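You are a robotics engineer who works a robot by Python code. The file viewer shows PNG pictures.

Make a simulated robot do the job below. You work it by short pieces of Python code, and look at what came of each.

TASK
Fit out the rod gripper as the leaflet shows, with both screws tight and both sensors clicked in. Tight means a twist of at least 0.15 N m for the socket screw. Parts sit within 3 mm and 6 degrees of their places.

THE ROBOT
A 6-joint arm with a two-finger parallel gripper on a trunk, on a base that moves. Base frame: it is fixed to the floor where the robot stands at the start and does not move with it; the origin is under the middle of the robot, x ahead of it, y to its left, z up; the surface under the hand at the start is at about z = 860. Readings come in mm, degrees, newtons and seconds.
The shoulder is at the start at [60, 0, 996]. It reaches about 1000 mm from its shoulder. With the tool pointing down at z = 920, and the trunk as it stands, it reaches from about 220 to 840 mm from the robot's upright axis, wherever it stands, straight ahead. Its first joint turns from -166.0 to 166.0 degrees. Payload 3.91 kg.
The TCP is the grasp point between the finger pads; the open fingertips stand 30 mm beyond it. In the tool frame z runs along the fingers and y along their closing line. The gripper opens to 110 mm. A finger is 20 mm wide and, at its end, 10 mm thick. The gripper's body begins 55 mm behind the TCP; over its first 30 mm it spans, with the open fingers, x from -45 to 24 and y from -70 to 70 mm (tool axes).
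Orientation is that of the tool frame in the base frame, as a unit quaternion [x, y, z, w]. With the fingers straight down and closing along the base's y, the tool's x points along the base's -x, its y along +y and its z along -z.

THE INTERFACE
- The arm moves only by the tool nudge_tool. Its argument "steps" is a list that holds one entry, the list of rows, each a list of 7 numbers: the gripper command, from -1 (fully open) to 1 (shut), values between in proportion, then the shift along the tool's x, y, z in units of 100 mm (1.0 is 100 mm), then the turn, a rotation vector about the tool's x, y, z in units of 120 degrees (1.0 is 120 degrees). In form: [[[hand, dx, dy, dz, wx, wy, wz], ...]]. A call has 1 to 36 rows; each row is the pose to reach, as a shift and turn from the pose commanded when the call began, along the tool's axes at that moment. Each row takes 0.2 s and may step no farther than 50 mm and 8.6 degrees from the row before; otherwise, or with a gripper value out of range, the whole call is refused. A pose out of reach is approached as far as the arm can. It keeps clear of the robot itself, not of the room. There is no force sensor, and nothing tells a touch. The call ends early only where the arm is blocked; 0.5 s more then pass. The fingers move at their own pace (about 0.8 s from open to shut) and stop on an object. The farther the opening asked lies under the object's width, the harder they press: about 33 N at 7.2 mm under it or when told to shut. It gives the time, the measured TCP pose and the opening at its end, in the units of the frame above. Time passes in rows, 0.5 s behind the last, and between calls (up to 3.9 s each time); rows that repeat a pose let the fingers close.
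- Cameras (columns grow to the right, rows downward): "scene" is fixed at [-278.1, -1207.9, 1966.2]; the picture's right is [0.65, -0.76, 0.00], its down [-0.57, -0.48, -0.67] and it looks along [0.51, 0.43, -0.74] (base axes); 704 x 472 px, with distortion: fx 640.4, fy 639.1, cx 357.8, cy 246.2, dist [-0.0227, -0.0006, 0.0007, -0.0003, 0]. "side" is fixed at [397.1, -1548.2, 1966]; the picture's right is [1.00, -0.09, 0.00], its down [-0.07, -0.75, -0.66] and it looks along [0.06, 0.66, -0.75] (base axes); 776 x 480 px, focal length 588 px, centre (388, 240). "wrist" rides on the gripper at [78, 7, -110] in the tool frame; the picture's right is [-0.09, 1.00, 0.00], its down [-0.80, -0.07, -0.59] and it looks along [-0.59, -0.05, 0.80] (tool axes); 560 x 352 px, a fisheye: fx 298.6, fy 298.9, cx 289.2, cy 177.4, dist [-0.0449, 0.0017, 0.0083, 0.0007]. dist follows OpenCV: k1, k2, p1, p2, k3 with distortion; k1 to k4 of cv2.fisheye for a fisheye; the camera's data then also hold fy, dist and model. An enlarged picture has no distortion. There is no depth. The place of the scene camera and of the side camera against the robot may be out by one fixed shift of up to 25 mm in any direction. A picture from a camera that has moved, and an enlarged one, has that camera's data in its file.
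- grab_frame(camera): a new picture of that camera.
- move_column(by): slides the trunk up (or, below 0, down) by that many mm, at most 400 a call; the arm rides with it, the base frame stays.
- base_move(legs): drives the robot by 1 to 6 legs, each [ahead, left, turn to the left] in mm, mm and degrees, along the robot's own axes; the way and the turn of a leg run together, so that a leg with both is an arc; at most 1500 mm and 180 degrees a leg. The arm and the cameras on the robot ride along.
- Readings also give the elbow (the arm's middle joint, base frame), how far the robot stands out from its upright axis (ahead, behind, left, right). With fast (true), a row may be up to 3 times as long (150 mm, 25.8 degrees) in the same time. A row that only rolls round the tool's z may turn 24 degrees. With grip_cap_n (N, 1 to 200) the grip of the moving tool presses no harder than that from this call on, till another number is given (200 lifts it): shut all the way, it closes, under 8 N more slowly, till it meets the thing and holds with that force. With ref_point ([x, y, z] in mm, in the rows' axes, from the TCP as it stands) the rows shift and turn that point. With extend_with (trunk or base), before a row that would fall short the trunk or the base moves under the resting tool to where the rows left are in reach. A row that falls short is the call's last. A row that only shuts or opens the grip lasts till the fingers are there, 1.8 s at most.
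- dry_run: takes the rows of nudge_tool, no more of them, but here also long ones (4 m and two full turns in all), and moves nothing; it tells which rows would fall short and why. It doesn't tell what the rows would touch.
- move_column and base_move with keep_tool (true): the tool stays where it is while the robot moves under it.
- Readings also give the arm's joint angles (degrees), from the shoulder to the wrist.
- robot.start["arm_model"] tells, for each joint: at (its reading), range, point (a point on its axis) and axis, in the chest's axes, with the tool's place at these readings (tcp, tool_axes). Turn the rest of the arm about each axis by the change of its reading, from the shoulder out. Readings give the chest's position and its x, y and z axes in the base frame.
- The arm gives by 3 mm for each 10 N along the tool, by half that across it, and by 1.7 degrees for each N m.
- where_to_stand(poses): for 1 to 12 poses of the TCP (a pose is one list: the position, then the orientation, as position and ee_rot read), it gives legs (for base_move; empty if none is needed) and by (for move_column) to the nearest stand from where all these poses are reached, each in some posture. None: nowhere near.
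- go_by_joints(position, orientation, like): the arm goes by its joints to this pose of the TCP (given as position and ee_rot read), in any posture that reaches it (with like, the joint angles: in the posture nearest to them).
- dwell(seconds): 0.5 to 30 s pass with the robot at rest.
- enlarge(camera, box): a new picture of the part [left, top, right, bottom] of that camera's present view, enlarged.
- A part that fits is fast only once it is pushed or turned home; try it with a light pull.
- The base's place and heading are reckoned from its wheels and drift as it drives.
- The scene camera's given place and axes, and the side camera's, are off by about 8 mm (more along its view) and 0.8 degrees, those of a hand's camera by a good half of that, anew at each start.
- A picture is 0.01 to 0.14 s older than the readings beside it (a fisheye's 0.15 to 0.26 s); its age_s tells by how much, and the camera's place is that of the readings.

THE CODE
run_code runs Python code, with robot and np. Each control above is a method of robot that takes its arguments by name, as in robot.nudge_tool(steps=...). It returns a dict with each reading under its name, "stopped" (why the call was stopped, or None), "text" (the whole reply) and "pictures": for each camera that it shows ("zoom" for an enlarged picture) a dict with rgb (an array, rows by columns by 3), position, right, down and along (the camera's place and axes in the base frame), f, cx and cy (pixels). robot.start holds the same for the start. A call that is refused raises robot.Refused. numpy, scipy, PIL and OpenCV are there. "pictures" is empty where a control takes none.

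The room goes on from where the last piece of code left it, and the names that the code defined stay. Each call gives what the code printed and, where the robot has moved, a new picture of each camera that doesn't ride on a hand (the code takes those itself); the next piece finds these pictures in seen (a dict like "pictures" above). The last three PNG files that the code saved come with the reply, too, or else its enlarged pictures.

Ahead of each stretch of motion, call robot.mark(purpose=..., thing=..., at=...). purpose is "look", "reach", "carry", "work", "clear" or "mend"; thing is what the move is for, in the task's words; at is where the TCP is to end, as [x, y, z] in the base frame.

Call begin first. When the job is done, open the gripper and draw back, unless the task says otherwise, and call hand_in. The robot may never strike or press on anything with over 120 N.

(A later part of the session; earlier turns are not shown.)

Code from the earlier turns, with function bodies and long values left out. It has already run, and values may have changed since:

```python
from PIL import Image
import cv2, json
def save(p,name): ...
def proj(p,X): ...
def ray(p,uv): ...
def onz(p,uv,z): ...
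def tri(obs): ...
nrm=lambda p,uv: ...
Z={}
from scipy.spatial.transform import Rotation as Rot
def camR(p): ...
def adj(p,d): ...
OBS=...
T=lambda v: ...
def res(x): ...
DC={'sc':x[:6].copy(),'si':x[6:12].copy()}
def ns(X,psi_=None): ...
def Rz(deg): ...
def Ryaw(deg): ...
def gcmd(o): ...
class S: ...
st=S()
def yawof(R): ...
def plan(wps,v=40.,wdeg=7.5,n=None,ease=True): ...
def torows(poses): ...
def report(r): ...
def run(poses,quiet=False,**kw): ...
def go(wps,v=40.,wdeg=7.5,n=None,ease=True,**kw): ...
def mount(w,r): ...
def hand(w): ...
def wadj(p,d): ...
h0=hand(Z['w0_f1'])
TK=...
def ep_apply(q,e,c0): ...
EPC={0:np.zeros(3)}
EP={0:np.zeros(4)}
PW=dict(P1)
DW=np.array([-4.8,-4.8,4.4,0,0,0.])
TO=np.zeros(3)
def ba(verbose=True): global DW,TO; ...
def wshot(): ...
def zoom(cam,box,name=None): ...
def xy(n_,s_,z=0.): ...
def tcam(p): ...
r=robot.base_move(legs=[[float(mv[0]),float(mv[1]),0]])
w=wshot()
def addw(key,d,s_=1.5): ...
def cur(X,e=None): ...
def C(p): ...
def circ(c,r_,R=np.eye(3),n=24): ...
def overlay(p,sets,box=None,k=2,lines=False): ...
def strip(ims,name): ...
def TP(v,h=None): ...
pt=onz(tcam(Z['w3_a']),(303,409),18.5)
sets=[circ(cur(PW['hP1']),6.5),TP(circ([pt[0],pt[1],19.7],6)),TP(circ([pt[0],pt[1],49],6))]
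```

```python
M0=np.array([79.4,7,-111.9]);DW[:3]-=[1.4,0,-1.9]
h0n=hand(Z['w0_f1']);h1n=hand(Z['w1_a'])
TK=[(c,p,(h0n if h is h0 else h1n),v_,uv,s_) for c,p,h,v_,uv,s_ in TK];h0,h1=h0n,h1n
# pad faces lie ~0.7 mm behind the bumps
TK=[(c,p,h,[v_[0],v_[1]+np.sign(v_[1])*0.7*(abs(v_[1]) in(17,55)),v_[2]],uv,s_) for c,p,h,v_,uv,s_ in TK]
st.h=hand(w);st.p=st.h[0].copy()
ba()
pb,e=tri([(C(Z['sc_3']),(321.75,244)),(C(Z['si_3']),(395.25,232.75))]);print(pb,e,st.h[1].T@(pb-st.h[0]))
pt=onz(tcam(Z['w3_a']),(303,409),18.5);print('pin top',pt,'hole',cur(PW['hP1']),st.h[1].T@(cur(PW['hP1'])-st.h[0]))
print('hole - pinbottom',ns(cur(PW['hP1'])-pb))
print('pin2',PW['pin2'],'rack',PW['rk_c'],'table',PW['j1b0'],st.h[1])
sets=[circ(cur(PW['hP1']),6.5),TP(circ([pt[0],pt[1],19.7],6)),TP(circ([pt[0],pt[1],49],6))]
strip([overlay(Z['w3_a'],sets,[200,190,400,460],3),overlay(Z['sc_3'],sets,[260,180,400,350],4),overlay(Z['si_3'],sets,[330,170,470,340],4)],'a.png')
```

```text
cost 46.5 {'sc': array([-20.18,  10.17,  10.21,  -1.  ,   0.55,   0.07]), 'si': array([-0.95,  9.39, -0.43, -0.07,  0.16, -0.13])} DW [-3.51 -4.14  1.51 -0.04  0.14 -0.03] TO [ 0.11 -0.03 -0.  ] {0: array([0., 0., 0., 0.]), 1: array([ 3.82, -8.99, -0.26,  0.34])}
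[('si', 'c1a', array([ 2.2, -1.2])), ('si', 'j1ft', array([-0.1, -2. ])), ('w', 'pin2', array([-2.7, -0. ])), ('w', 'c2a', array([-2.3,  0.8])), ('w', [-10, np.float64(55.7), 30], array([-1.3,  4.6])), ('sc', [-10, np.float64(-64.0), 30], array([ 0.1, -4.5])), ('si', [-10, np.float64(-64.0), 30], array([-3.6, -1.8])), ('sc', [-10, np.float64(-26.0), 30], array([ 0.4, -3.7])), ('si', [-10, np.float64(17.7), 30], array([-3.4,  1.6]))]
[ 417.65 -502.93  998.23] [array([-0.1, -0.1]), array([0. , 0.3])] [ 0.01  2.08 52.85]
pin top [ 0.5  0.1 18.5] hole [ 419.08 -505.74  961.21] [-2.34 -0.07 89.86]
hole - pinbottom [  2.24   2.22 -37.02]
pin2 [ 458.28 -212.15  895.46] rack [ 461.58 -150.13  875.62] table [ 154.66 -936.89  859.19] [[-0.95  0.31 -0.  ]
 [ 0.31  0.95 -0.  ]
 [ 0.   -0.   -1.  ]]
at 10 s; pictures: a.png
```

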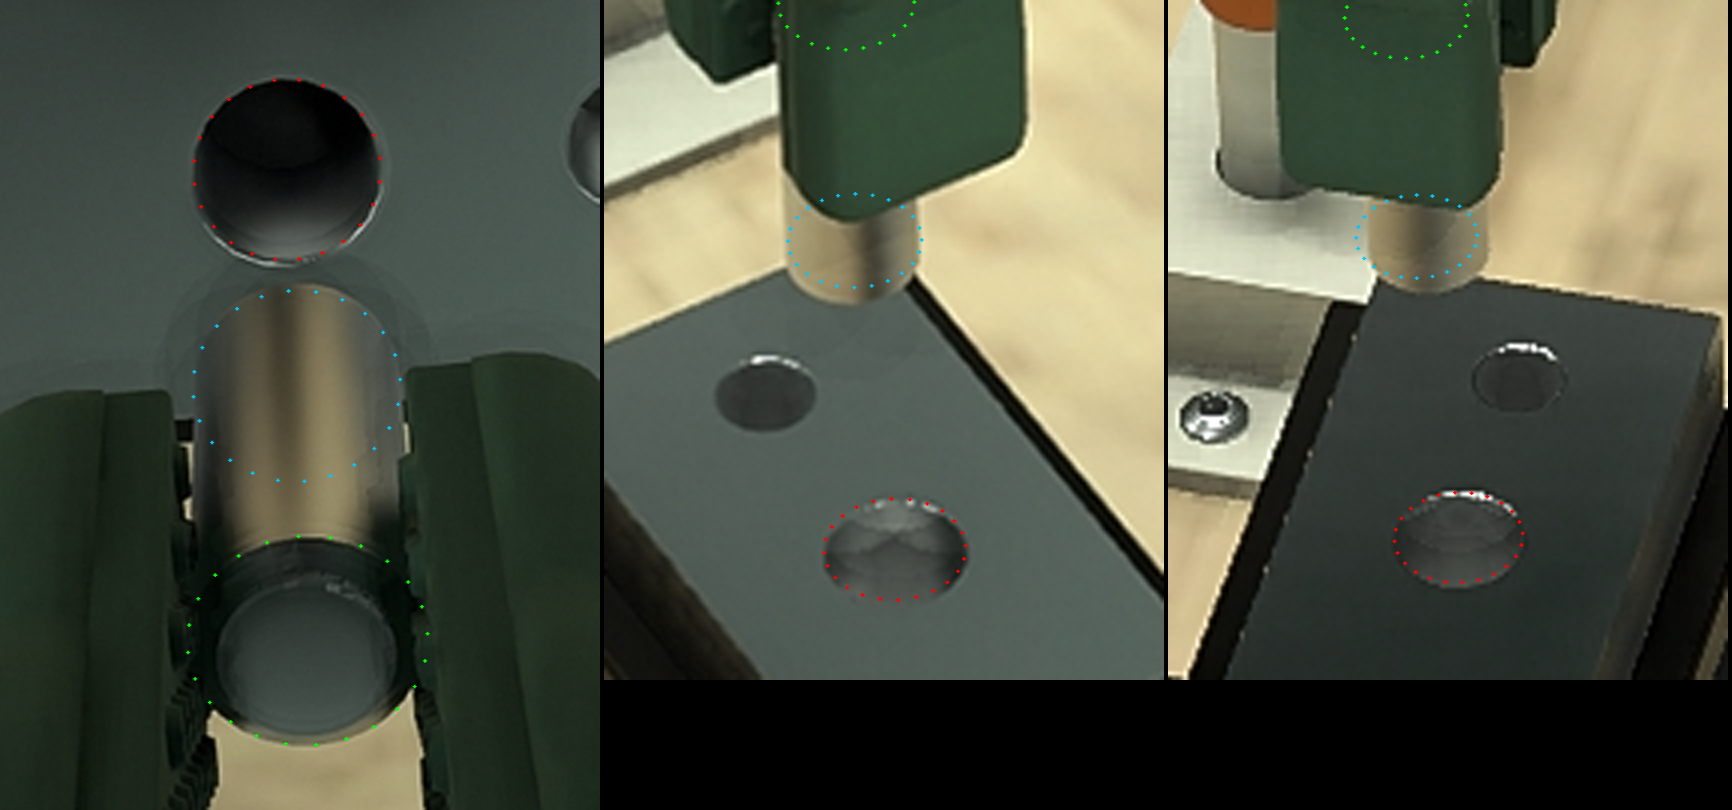

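```python
def fproj(w,X):
    q=C(w);X=np.asarray(X,float)-q['position'];c=np.array([X@q['right'],X@q['down'],X@q['along']]);r_=np.hypot(c[0],c[1]);th=np.arctan2(r_,c[2])
    k=w['dist'];td=th*(1+k[0]*th**2+k[1]*th**4+k[2]*th**6+k[3]*th**8)
    return np.array([w['cx']+w['f']*td*c[0]/r_,w['cy']+w['fy']*td*c[1]/r_])
def wshot(quiet=False):
    w=robot.grab_frame(camera='wrist')['pictures']['wrist'];w['ep']=st.ep;w['cam']='wrist';st.w=w;st.h=hand(w)
    st.off=st.h[0]-st.p;st.roff=Rot.from_matrix(st.h[1]@st.R.T).as_rotvec(degrees=True)
    if not quiet:print('hand',st.h[0].round(2),'-cmd',st.off.round(2),'rot',st.roff.round(2),'| read-hand(tool)',(st.h[1].T@(np.array(st.r['position'])-st.h[0])).round(1))
    return w
def zat(cam,X,size=None):
    if cam=='wrist':
        c=fproj(st.w,X);a=(size or 94)/2;b=a;W_,H_=560,352
    else:
        c=proj(C(Z['sc_all' if cam=='scene' else 'si_all']),X);W_,H_=(704,472) if cam=='scene' else (776,480);a=(size or W_/6)/2;b=a*H_/W_
    c=np.clip(c,[a,b],[W_-a,H_-b])
    return zoom(cam,[c[0]-a,c[1]-b,c[0]+a,c[1]+b])
def around(p,X,hw,hh=None):
    c=proj(C(p),X);hh=hh or hw;H_,W_=p['rgb'].shape[:2]
    return [int(max(0,c[0]-hw)),int(max(0,c[1]-hh)),int(min(W_,c[0]+hw)),int(min(H_,c[1]+hh))]
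def look3(X,sets,key,hw=70,k=4,wsize=94,whw=140,wk=2,name='a.png'):
    ps=[zat('wrist',X,wsize),zat('scene',X),zat('side',X)]
    for t,p in zip(['w','sc','si'],ps):Z[t+'_'+key]=p
    bx=[around(ps[0],X,whw),around(ps[1],X,hw),around(ps[2],X,hw)];print(key,'boxes',bx)
    strip([overlay(ps[0],sets,bx[0],wk),overlay(ps[1],sets,bx[1],k),overlay(ps[2],sets,bx[2],k)],name)
    st.bx=bx;st.ks=[wk,k,k];st.ps=ps
    return ps
def pick(i,uv):  # strip pixel -> picture pixel
    x0=sum((b[2]-b[0])*k+4 for b,k in zip(st.bx[:i],st.ks[:i]))
    return np.array([(uv[0]-x0)/st.ks[i]+st.bx[i][0],uv[1]/st.ks[i]+st.bx[i][1]])
hole=cur(PW['hP1'])
tgt=st.p+hole+[0,0,3]-TP([-0.2,0.1,52])
print(tgt-st.p)
go([(tgt,)],v=14)
wshot()
look3(hole+[0,0,5],[circ(hole,6.6),TP(circ([-0.2,0.1,51],6))],'4');
```

```text
[  1.96  -0.86 -34.87]
t 11.7 pos [420.2, -505.5, 1015.4] err [ 1.05  0.23 -0.8 ] rot err [-0.08  0.24 -0.26] open 10.5 J [-2.1, 18.1, 0.0, 97.2, 0.0, 64.9, 20.4] stop None
hand [ 419.75 -505.7  1012.93] -cmd [ 0.6   0.03 -3.27] rot [-0.02  0.22 -0.09] | read-hand(tool) [-0.4  0.3 -2.5]
4 boxes [[140, 150, 420, 430], [280, 158, 420, 298], [317, 171, 457, 311]]
at 12 s; pictures: scene, side, a.png
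```

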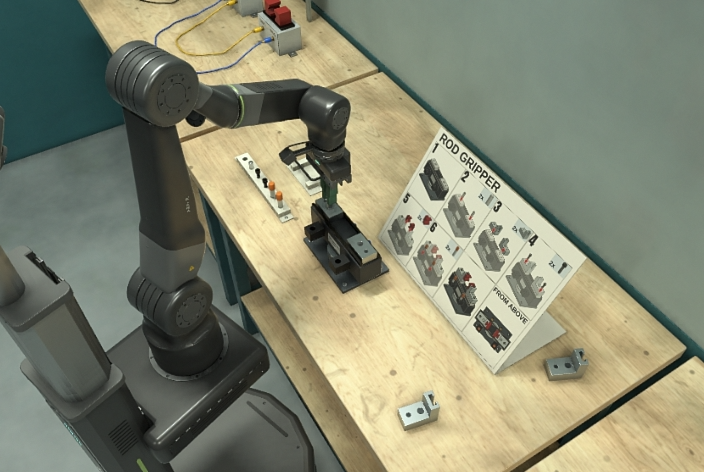

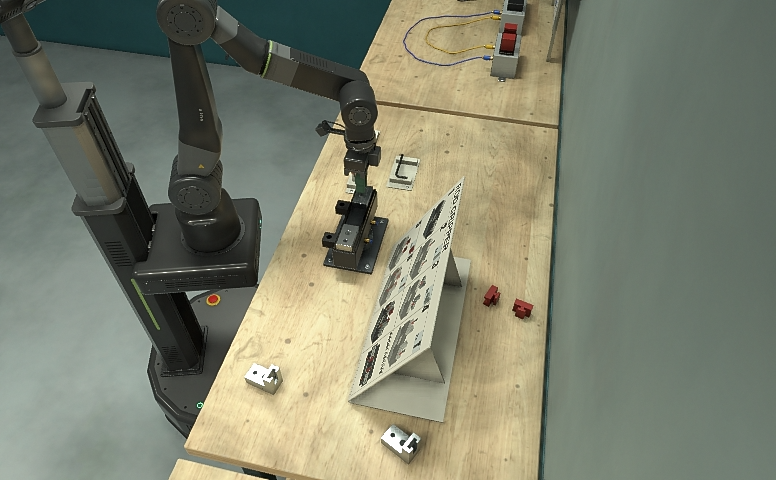

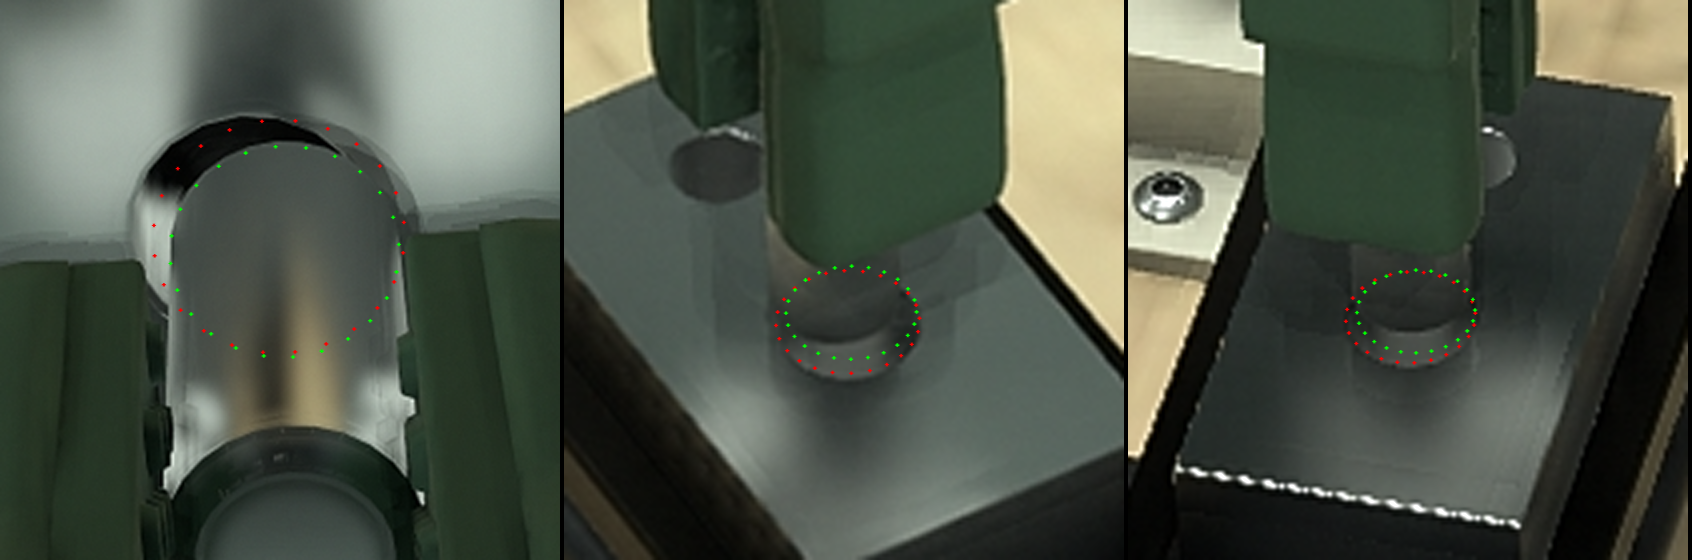

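```python
def track(pa,pb,X,hw=45,rng=90):
    qa=C(pa);u=proj(qa,X);ua=np.round(u).astype(int)
    A=cv2.cvtColor(np.asarray(pa['rgb']).astype(np.uint8),cv2.COLOR_RGB2GRAY).astype(np.float32);B=cv2.cvtColor(np.asarray(pb['rgb']).astype(np.uint8),cv2.COLOR_RGB2GRAY).astype(np.float32)
    t=A[max(0,ua[1]-hw):ua[1]+hw,max(0,ua[0]-hw):ua[0]+hw];ox,oy=max(0,ua[0]-hw),max(0,ua[1]-hw)
    m=cv2.matchTemplate(B,t,cv2.TM_CCOEFF_NORMED);_,mx,_,l=cv2.minMaxLoc(m);x_,y_=l
    sx=sy=0
    if 0<x_<m.shape[1]-1:sx=0.5*(m[y_,x_-1]-m[y_,x_+1])/(m[y_,x_-1]-2*m[y_,x_]+m[y_,x_+1])
    if 0<y_<m.shape[0]-1:sy=0.5*(m[y_-1,x_]-m[y_+1,x_])/(m[y_-1,x_]-2*m[y_,x_]+m[y_+1,x_])
    return u+[x_+sx-ox,y_+sy-oy],mx
def handpics(v=[0,-50,-62]):
    X=st.p+st.R@np.array(v,float);return X,zat('scene',X),zat('side',X)
def handshift(A,B):
    X=A[0];o=[]
    for i in(1,2):
        u,mx=track(A[i],B[i],X,hw=38);o.append((C(B[i]),u))
    Y,e=tri(o)
    # vertical-only estimate
    zs=[]
    for q,u in o:
        Y0=np.r_[B[0][:2],X[2]];u0=proj(q,Y0);d=proj(q,Y0+[0,0,-10])-u0;zs.append(-10*((u-u0)@d)/(d@d))
    print('cmd',ns(B[0]-X).round(2),'seen',ns(Y-X).round(2),'z only',np.round(zs,2),'q',round(mx,2),e)
    return Y-X
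A=handpics()
robot.mark(purpose='work',thing='first dowel pin into its hole',at=list(map(float,st.p+[0,0,-22])))
p0=st.p+xy(0.4,1.0)
run([(p0+[0,0,-dz],st.R,0) for dz in (0.5,3,7,12,16,19,21)])
B=handpics();handshift(A,B)
wshot();look3(hole+[0,0,5],[circ(hole,6.6)],'5',whw=250,wk=1);
```

```text
t 13.3 pos [419.6, -507.5, 997.7] err [ 0.38 -0.69  2.5 ] rot err [-0.06  0.36 -0.26] open 10.5 J [-1.9, 19.8, 0.0, 98.7, 0.0, 61.8, 20.2] stop None
cmd [  0.4   1.  -21. ] seen [  0.96   1.27 -19.19] z only [-19.06 -19.39] q 0.89 [array([-0., -0.]), array([0.1, 0.2])]
hand [ 419.84 -508.91  995.41] -cmd [ 0.62 -2.11  0.2 ] rot [ 0.03  0.38 -0.1 ] | read-hand(tool) [ 0.7  1.3 -2.3]
5 boxes [[23, 38, 523, 538], [280, 158, 420, 298], [317, 171, 457, 311]]
at 13 s; pictures: scene, side, a.png
```

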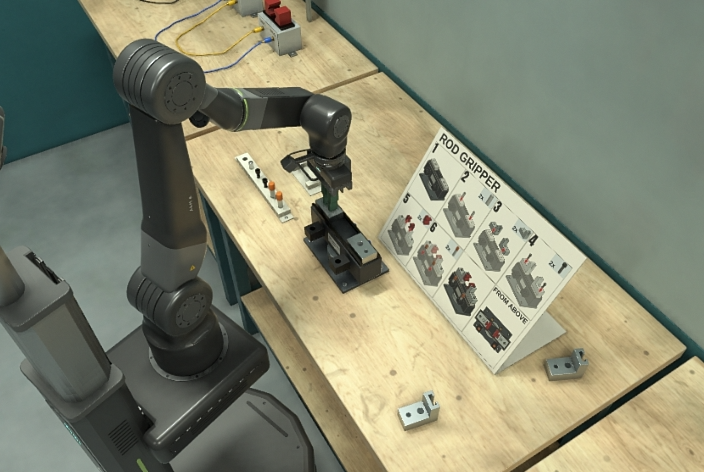

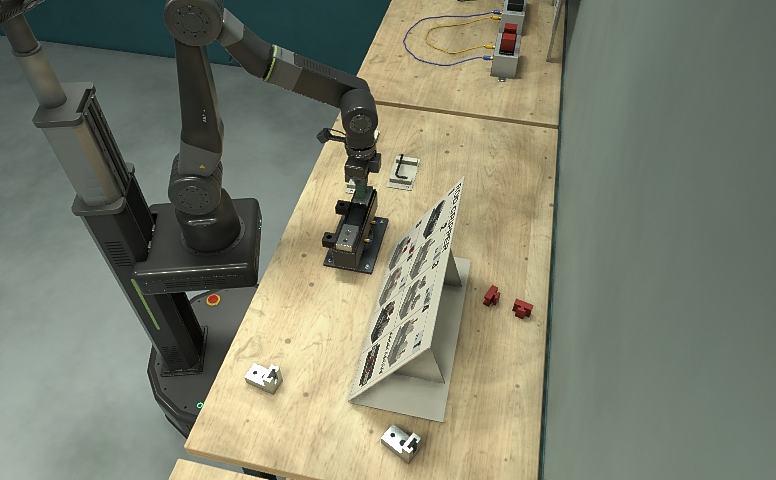

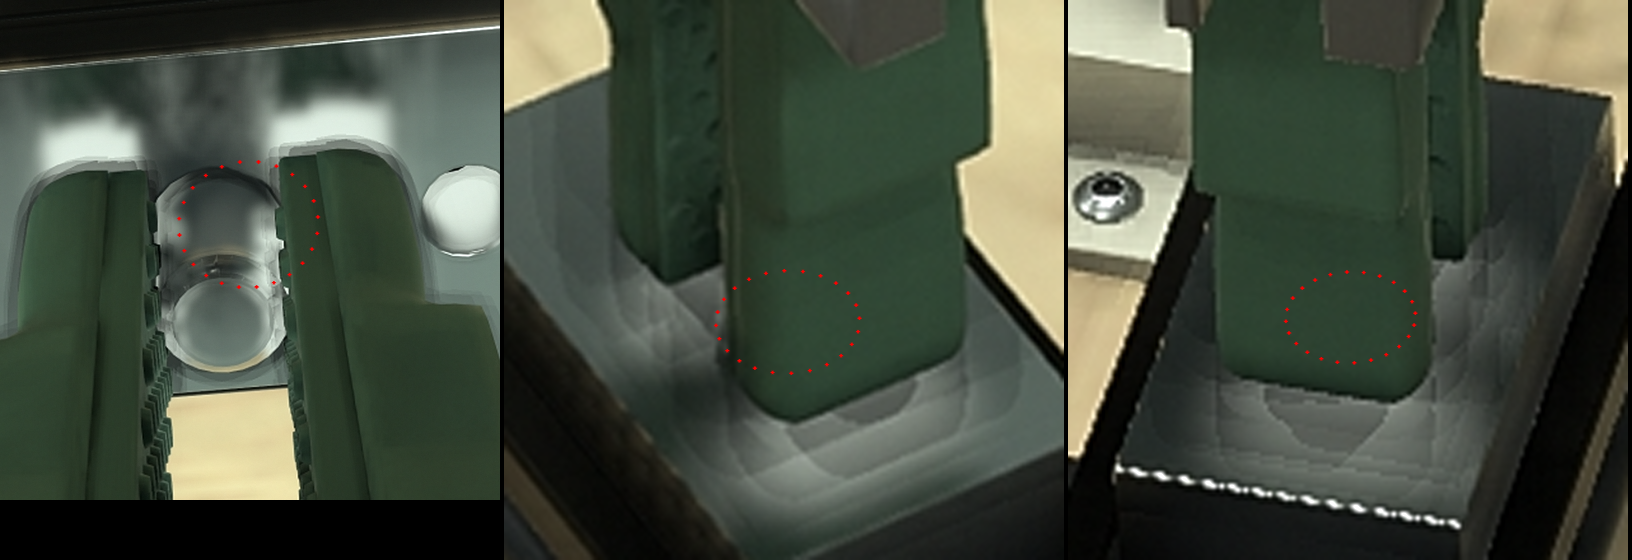

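```python
A=B
run([(st.p+[0,0,-dz],st.R,0) for dz in (2,4)])
B=handpics();handshift(A,B)
wshot();p5=zoom('wrist',[240,90,346,196]);print('pin top',onz(tcam(Z['w2']),(298,299),18.5))
strip([np.asarray(Z['w2']['rgb']).astype(np.uint8),np.asarray(p5['rgb']).astype(np.uint8)],'a.png')
```

```text
t 13.9 pos [419.4, -507.7, 997.6] err [ 0.18 -0.89  6.4 ] rot err [ 0.    0.   -0.02] open 10.5 J [-1.8, 19.8, 0.0, 98.7, 0.1, 61.6, 20.0] stop None
cmd [ 0. -0. -4.] seen [-0.27  0.35 -0.29] z only [-0.84 -0.32] q 0.97 [array([-0.1, -0.2]), array([0. , 0.4])]
hand [ 418.99 -506.97  995.26] -cmd [-0.23 -0.17  4.05] rot [ 0.06  0.24 -0.12] | read-hand(tool) [-0.6 -0.6 -2.3]
pin top [ 1.02  0.05 18.5 ]
at 14 s; pictures: scene, side, a.png
```

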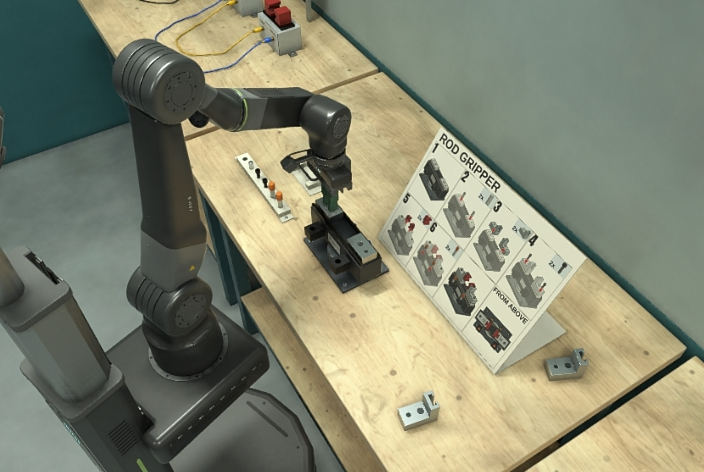

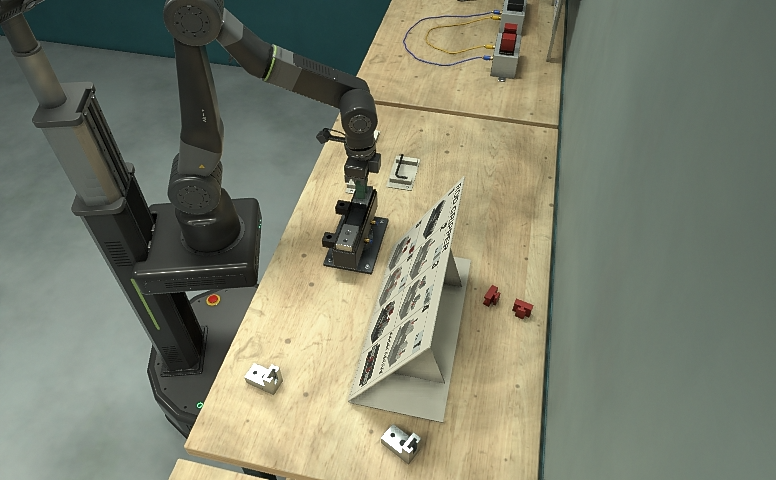

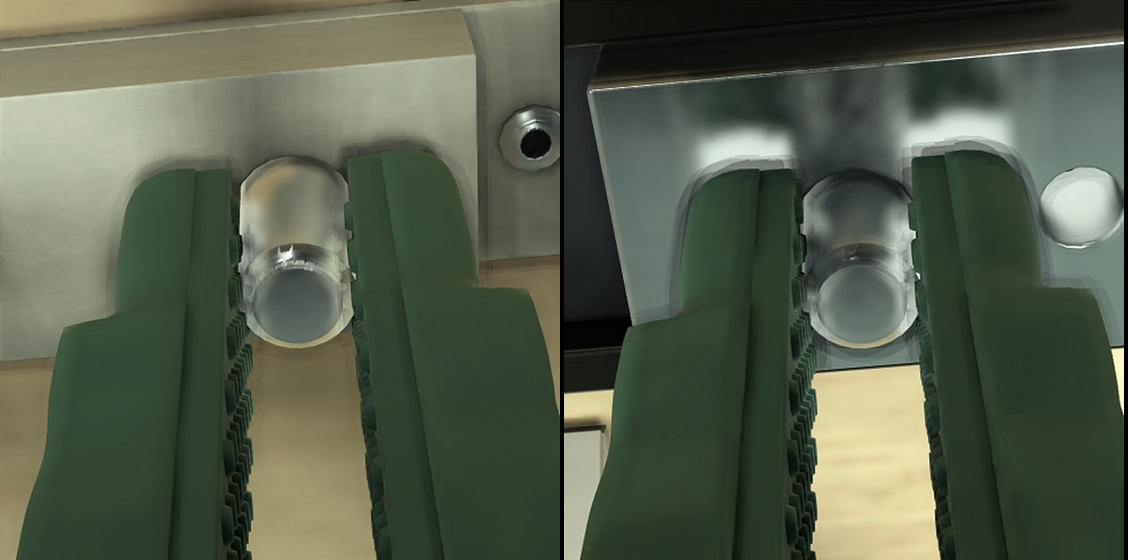

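```python
def seq(*parts):
    pass
class Path:
    def __init__(s): s.ps=[];s.sv=(st.p.copy(),st.R.copy(),st.o)
    def row(s,p=None,R=None,o=None,n=1):
        for _ in range(n):
            st.p=st.p if p is None else np.array(p,float);st.R=st.R if R is None else R;st.o=st.o if o is None else o
            s.ps.append((st.p.copy(),st.R,st.o))
        return s
    def to(s,wps,**kw):
        q=plan(wps,**kw);s.ps+=q;st.p,st.R,st.o=np.array(q[-1][0]),q[-1][1],q[-1][2];return s
    def done(s):
        st.p,st.R,st.o=s.sv;return s.ps
    def run(s,**kw):
        ps=s.done()
        for i in range(0,len(ps),36):
            r=run(ps[i:i+36],**kw)
            if r['stopped']:break
        return r
CO=np.array([0.3,-1.0,0])
robot.mark(purpose='clear',thing='first dowel pin',at=list(map(float,st.p+[0,0,35])))
cH1=st.p+[0,0,5.8]
Path().row(st.p+[0,0,5.5]).row(o=30).run(quiet=True)
pin2=cur(PW['pin2'])+CO
robot.mark(purpose='reach',thing='second dowel pin',at=list(map(float,pin2+[0,0,18.5])))
a=st.p.copy()
go([(a+[0,0,26],),(a*0.85+pin2*0.15+[0,0,50],None,32),(np.r_[a[:2]*0.15+pin2[:2]*0.85,990],),(pin2+[0,0,48],)],v=45)
wshot();look3(pin2,[circ(cur(PW['pin2']),4.5)],'6',whw=280,wk=1,wsize=130);
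```

```text
t 17.8 pos [455.4, -206.1, 943.0] err [ 2.04 -2.09 -0.12] rot err [-0.06  0.36 -0.15] open 32.6 J [-37.5, 35.1, 0.0, 85.8, 0.1, 59.3, 55.8] stop None
hand [ 455.02 -207.68  942.3 ] -cmd [ 1.65 -3.67 -0.82] rot [-0.09  0.35 -0.04] | read-hand(tool) [ 0.1  1.6 -0.7]
6 boxes [[0, 19, 553, 560], [275, 155, 415, 295], [319, 167, 459, 307]]
at 18 s; pictures: scene, side, a.png
```

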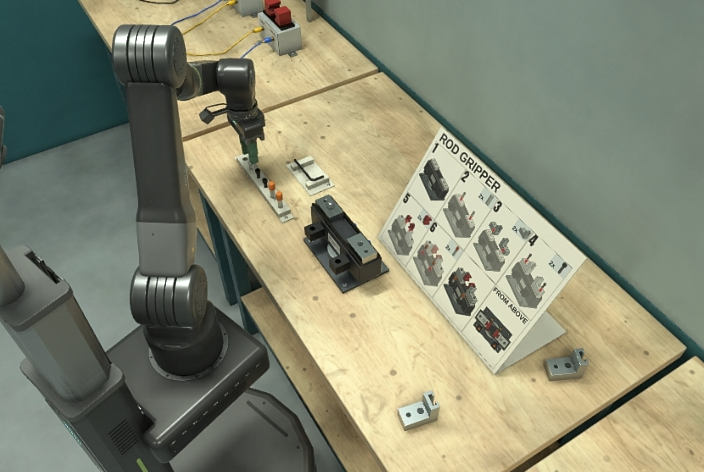

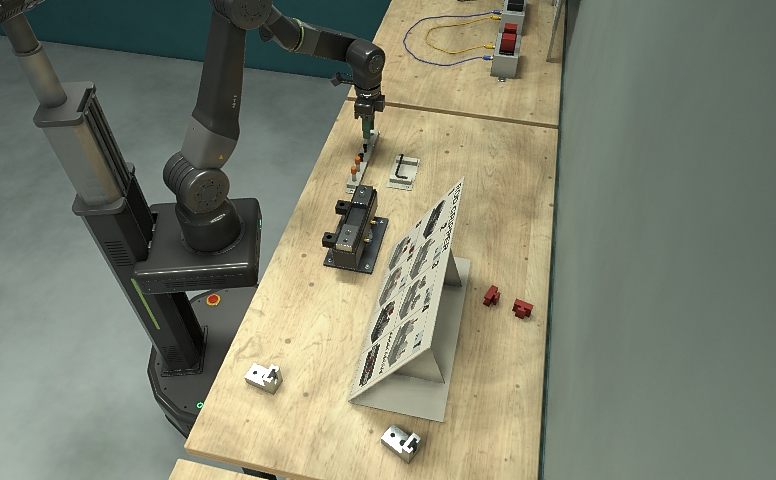

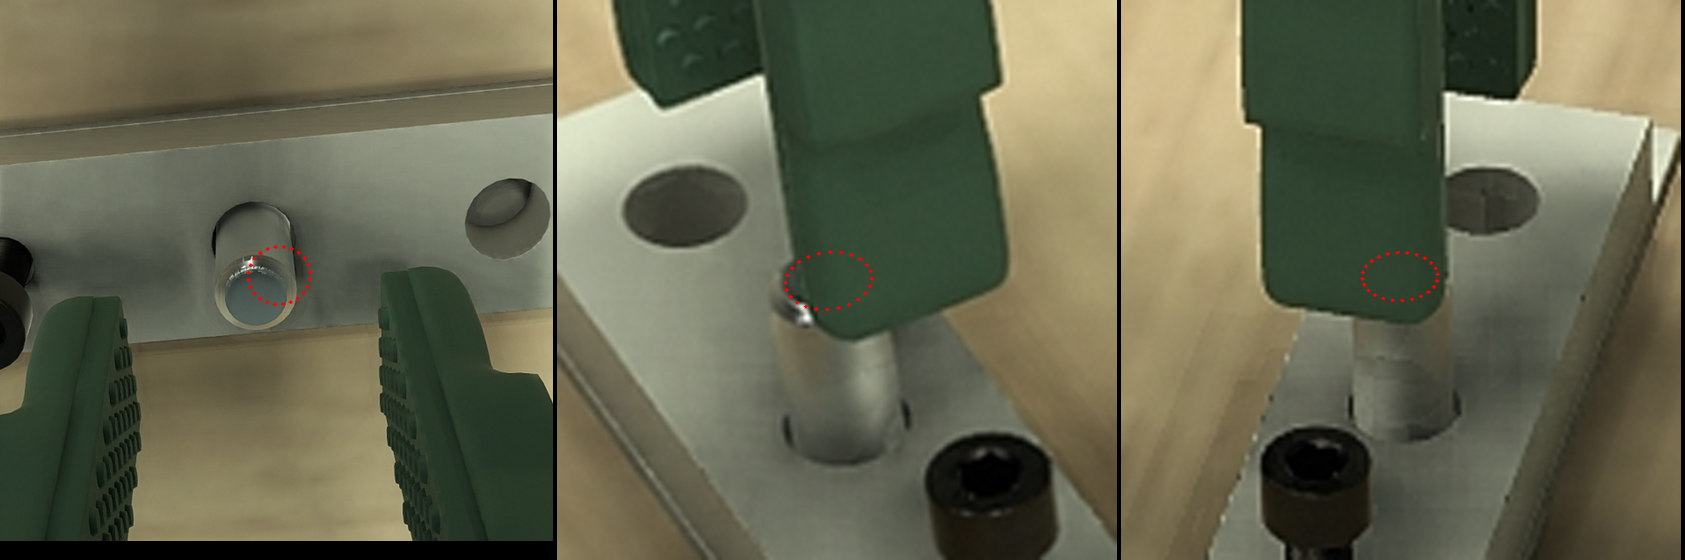

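```python
t=onz(tcam(Z['w_6']),(256,315),48);print('pin2 in tool',t)
tgt=st.p+st.R@np.array([t[0]-0.5,t[1],29.5])
cP2=tgt.copy()
Path().to([(tgt,None,28)],v=14).row(o=0).run()
wshot();p6=zoom('wrist',[240,90,346,196]);Z['w_6b']=p6
assert 8<st.r['opening']<13
h2=cur(PW['hP2']);dest=cH1+(h2-cur(PW['hP1']))+[0,0,16+5]
print(dest)
robot.mark(purpose='carry',thing='second dowel pin',at=list(map(float,dest+[0,0,-21])))
a=st.p.copy()
go([(a+[0,0,28],),(np.r_[a[:2]*0.9+dest[:2]*0.1,990],),(np.r_[a[:2]*0.5+dest[:2]*0.5,1052],),(np.r_[a[:2]*0.06+dest[:2]*0.94,1048],),(dest,)],v=45)
wshot()
look3(h2+[0,0,5],[circ(h2,6.8)],'7');save(p6,'b.png')
```

```text
pin2 in tool [-0.18  0.37 48.  ]
t 19.8 pos [452.9, -205.2, 912.4] err [-1.22 -1.33 -1.22] rot err [-0.17  0.38 -0.15] open 10.6 J [-37.8, 37.9, 0.0, 87.1, 0.0, 55.3, 56.1] stop None
hand [ 454.04 -205.89  911.45] -cmd [-0.08 -2.02 -2.17] rot [-0.2   0.36  0.04] | read-hand(tool) [ 1.3  0.3 -0.9]
[ 381.04 -625.91 1018.04]
t 23.7 pos [380.2, -626.6, 1016.2] err [-0.84 -0.69 -1.84] rot err [-0.06  0.36 -0.15] open 10.6 J [16.4, 17.6, 0.0, 97.6, -0.3, 65.0, 2.0] stop None
hand [ 379.98 -626.6  1015.37] -cmd [-1.06 -0.7  -2.67] rot [-0.27  0.38 -0.02] | read-hand(tool) [-0.2  0.1 -0.8]
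7 boxes [[134, 154, 414, 434], [282, 158, 422, 298], [315, 167, 455, 307]]
at 24 s; pictures: scene, side, a.png, b.png
```

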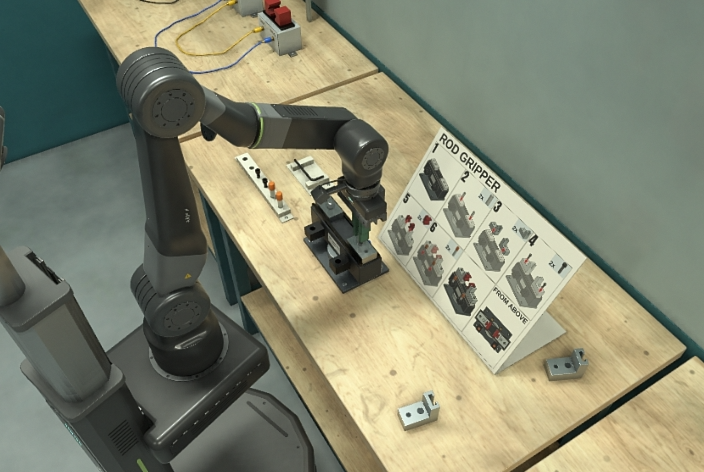

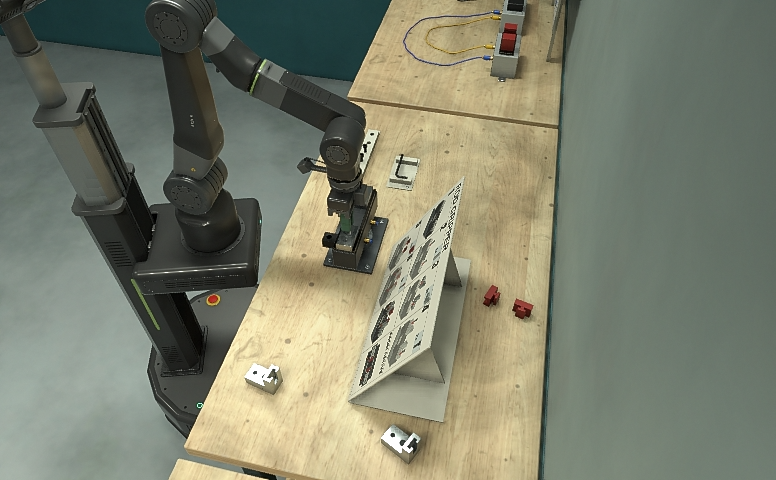

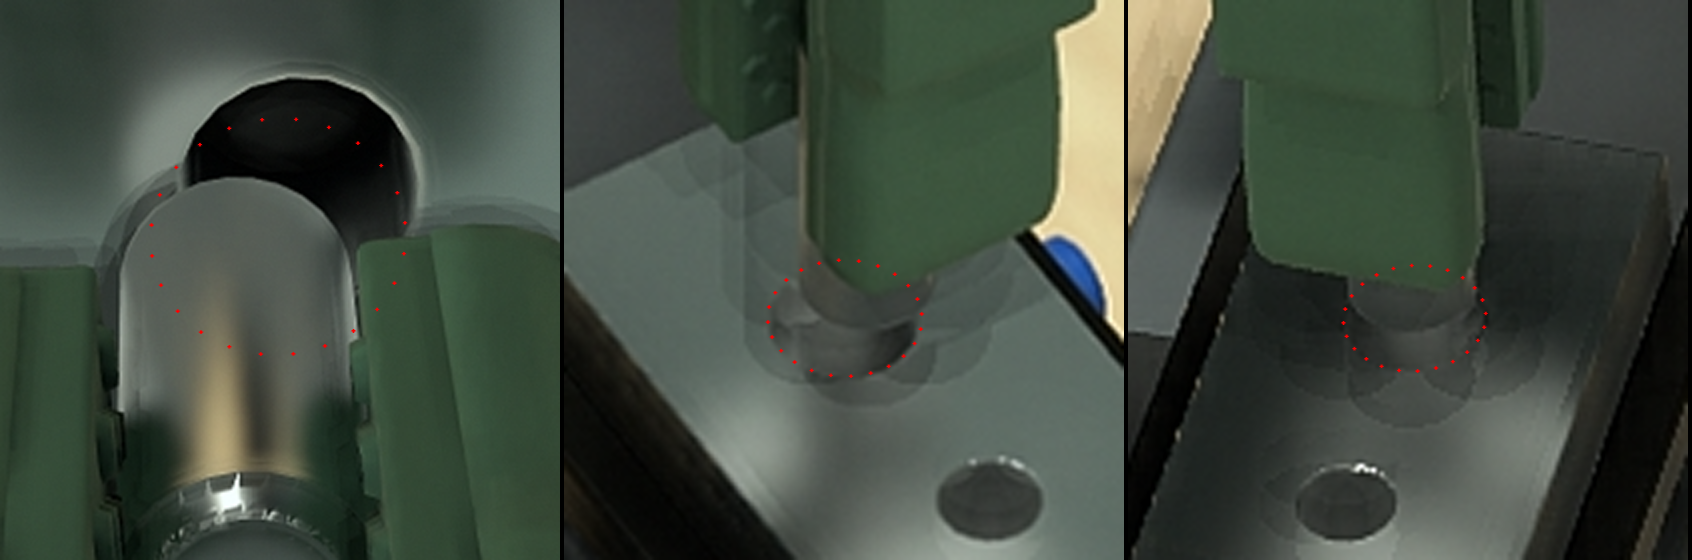

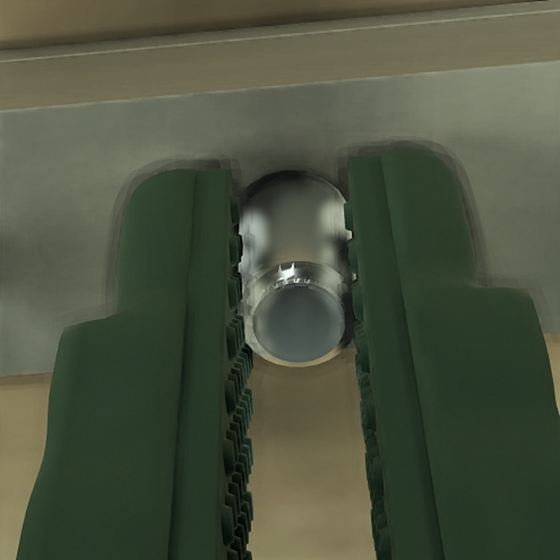

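```python
tc=tcam(Z['w_7']);print(onz(tc,pick(0,(303,192)),57),onz(tc,pick(0,(236,286)),51))
A=handpics()
go([(st.p+xy(-0.3,-3.3,-2),)],n=2)
B=handpics();handshift(A,B)
wshot();look3(h2+[0,0,5],[circ(h2,6.8)],'8');
```

```text
[ 0.69  3.83 57.  ] [-1.6  -0.08 51.  ]
t 24.4 pos [380.2, -623.3, 1015.5] err [-1.58 -0.62 -0.54] rot err [-0.06  0.36 -0.15] open 10.6 J [15.9, 17.7, 0.0, 97.8, -0.3, 64.7, 2.5] stop None
cmd [-0.3 -3.3 -2. ] seen [-0.09 -3.72 -2.02] z only [-1.45 -1.67] q 0.91 [array([-0. ,  0.2]), array([0.1, 0.1])]
hand [ 381.05 -624.4  1013.95] -cmd [-0.73 -1.73 -2.08] rot [-0.2   0.28 -0.06] | read-hand(tool) [ 1.2  0.8 -1.5]
8 boxes [[139, 151, 419, 431], [282, 158, 422, 298], [315, 167, 455, 307]]
at 24 s; pictures: scene, side, a.png
```

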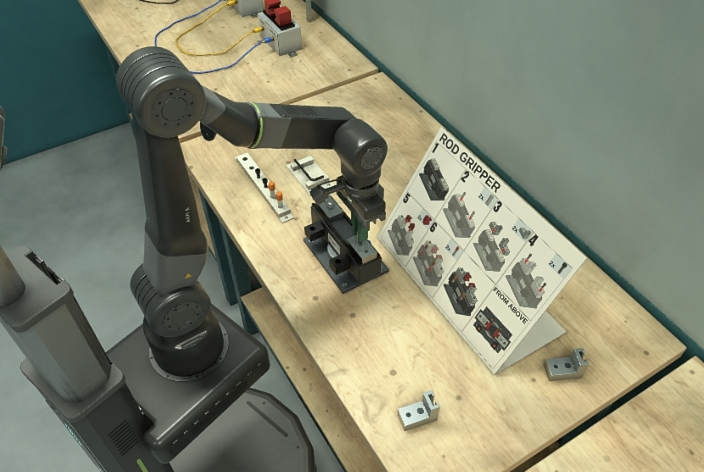

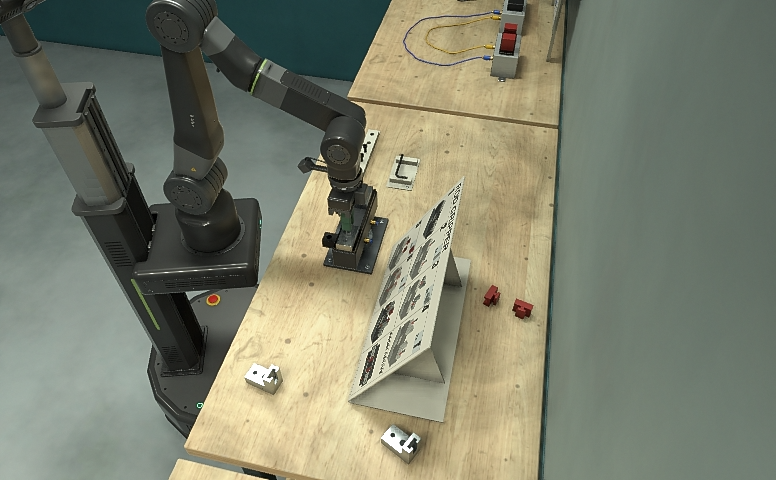

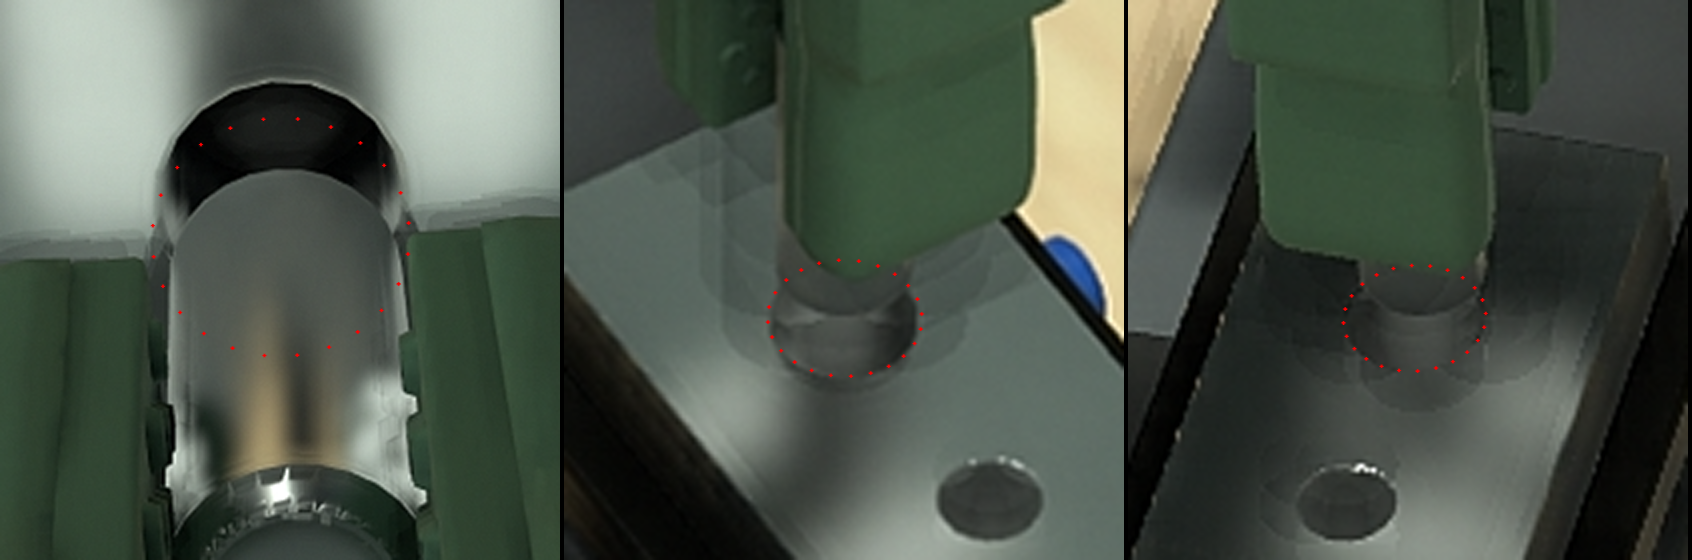

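```python
A=B
robot.mark(purpose='work',thing='second dowel pin into its hole',at=list(map(float,st.p+[0,0,-23])))
p0=st.p+xy(-0.7,0.2)
run([(p0+[0,0,-dz],st.R,0) for dz in (2,5.5,9.5,14,19,23,25.5,27)])
B=handpics();d=handshift(A,B)
wshot();p5=zoom('wrist',[240,90,346,196])
strip([np.asarray(Z['w_6b']['rgb']).astype(np.uint8),np.asarray(p5['rgb']).astype(np.uint8)],'a.png')
```

```text
t 26.1 pos [380.2, -624.5, 993.4] err [-0.85 -1.85  4.36] rot err [-0.42  0.3  -0.02] open 10.6 J [15.8, 19.5, 0.0, 99.9, -0.6, 60.7, 2.8] stop None
cmd [ -0.7   0.2 -27. ] seen [ -8.06  32.66 -28.39] z only [-22.44 -97.36] q 0.8 [array([33.5, 84.6]), array([ 18.4, -81.6])]
hand [ 381.31 -625.05  991.18] -cmd [ 0.25 -2.4   2.15] rot [-0.4   0.19 -0.1 ] | read-hand(tool) [ 1.2  0.2 -2.2]
at 26 s; pictures: scene, side, a.png
```

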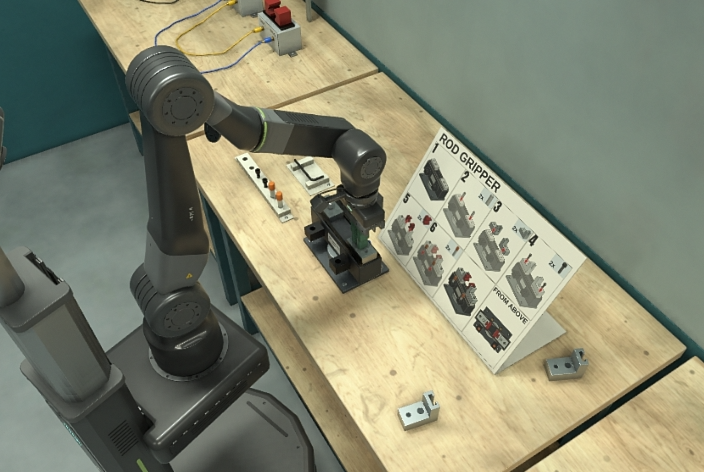

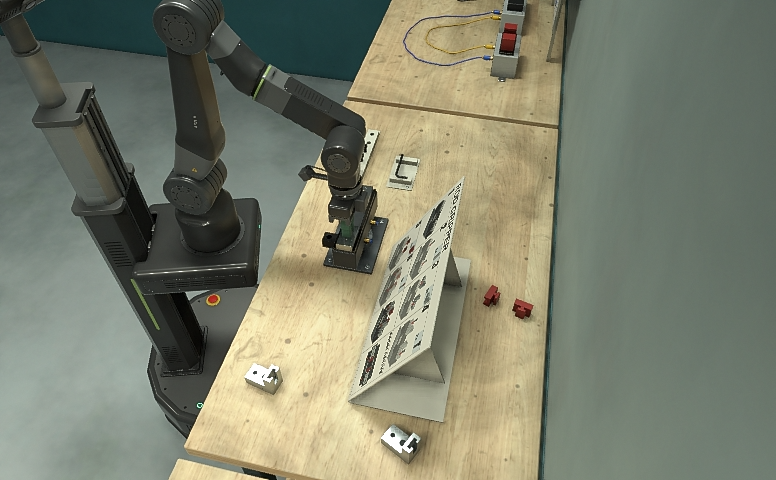

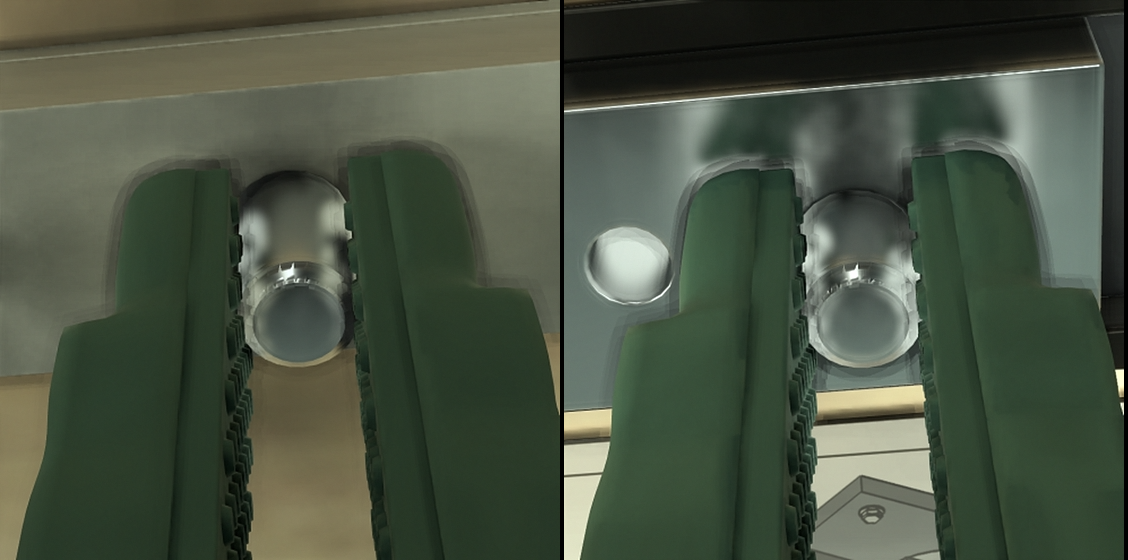

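```python
cH2=st.p+[0,0,4.6]
def jawframe(j,uvp):
    g=lambda k:cur(PW[j+k])
    zb=np.mean([g(k)[2] for k in('a','b','s','f')])
    ph=onz(C(Z['sc_'+j]),uvp,zb)
    d1=(g('f')-g('b'))[:2];d2=(g('c0')-g('b0'))[:2];d3=(g('a')-g('b'))[:2];d4=(g('dt')-g('ct'))[:2]
    d=d1+d2+np.array([d3[1],-d3[0]])+np.array([d4[1],-d4[0]]);d/=np.linalg.norm(d);yaw=np.degrees(np.arctan2(d[1],d[0]))
    Rj=Rz(yaw)
    print(j,'pinhole',ph,'yaw',yaw,{k:((g(k)-ph)@Rj).round(1).tolist() for k in('a','b','s','f','b0','c0','ct','dt','et','ft')})
    return ph,yaw
J1=jawframe('j1',(333.5,235));J2=jawframe('j2',(348,243.5))
print(ns(cur(PW['hP2'])-cur(PW['hP1'])),ns(cur(PW['hS2'])-cur(PW['hS1'])),ns(cur(PW['hP1'])-cur(PW['hS1'])),ns(cur(PW['hS2'])-cur(PW['hP2'])))
robot.mark(purpose='clear',thing='second dowel pin',at=list(map(float,st.p+[0,0,35])))
Path().row(st.p+[0,0,4.5]).row(o=32).run(quiet=True)
pg=J1[0]+[0,0,55];Rj=Ryaw(J1[1])
robot.mark(purpose='reach',thing='first jaw',at=list(map(float,J1[0]+[0,0,13])))
a=st.p.copy()
go([(a+[0,0,27],),(np.r_[a[:2]*0.85+pg[:2]*0.15,1040],None,45),(np.r_[a[:2]*0.1+pg[:2]*0.9,985],Rj,58),(pg,)],v=45)
wshot();Z['w_9']=zat('wrist',J1[0],150);save(Z['w_9'],'a.png')
X=cur(PW['hP1'])*0.5+cur(PW['hP2'])*0.5+[0,0,10]
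Z['sc_9']=zat('scene',X);Z['si_9']=zat('side',X);save(Z['sc_9'],'b.png');save(Z['si_9'],'c.png')
```

```text
j1 pinhole [ 194.22 -932.26  882.24] yaw -29.876657175482993 {'a': [-38.1, 17.9, -0.0], 'b': [-38.1, -17.8, 0.0], 's': [-24.1, 0.2, 0.0], 'f': [10.3, -17.6, 0.0], 'b0': [-37.6, -17.9, -23.4], 'c0': [28.3, -18.0, -23.5], 'ct': [28.1, -17.4, 30.5], 'dt': [28.3, 18.2, 30.4], 'et': [10.6, 18.3, 30.4], 'ft': [10.8, -17.4, 30.3]}
j2 pinhole [  459.83 -1093.22   882.29] yaw -43.58995323588215 {'a': [-38.1, 17.6, 0.0], 'b': [-38.1, -17.9, -0.0], 's': [-24.5, 0.1, 0.0], 'f': [10.0, -17.8, -0.0], 'b0': [-38.1, -18.1, -23.6], 'c0': [28.1, -17.8, -23.5], 'ct': [27.5, -17.6, 30.3], 'dt': [27.9, 17.8, 30.4], 'et': [10.6, 18.0, 30.4], 'ft': [10.1, -17.7, 30.4]}
[  0.71 125.07   0.03] [  0.78 173.26   0.14] [ 0.12 24.03  0.04] [-0.05 24.16  0.07]
t 30.1 pos [191.8, -934.6, 936.8] err [-2.42 -2.34 -0.44] rot err [-0.05  0.25 -0.39] open 58.3 J [63.5, 36.8, 0.0, 84.0, -0.4, 59.2, -32.9] stop None
hand [ 191.28 -934.86  936.16] -cmd [-2.94 -2.6  -1.09] rot [ 0.1   0.49 -0.39] | read-hand(tool) [-0.3  0.5 -0.6]
at 30 s; pictures: scene, side, a.png, b.png, c.png
```

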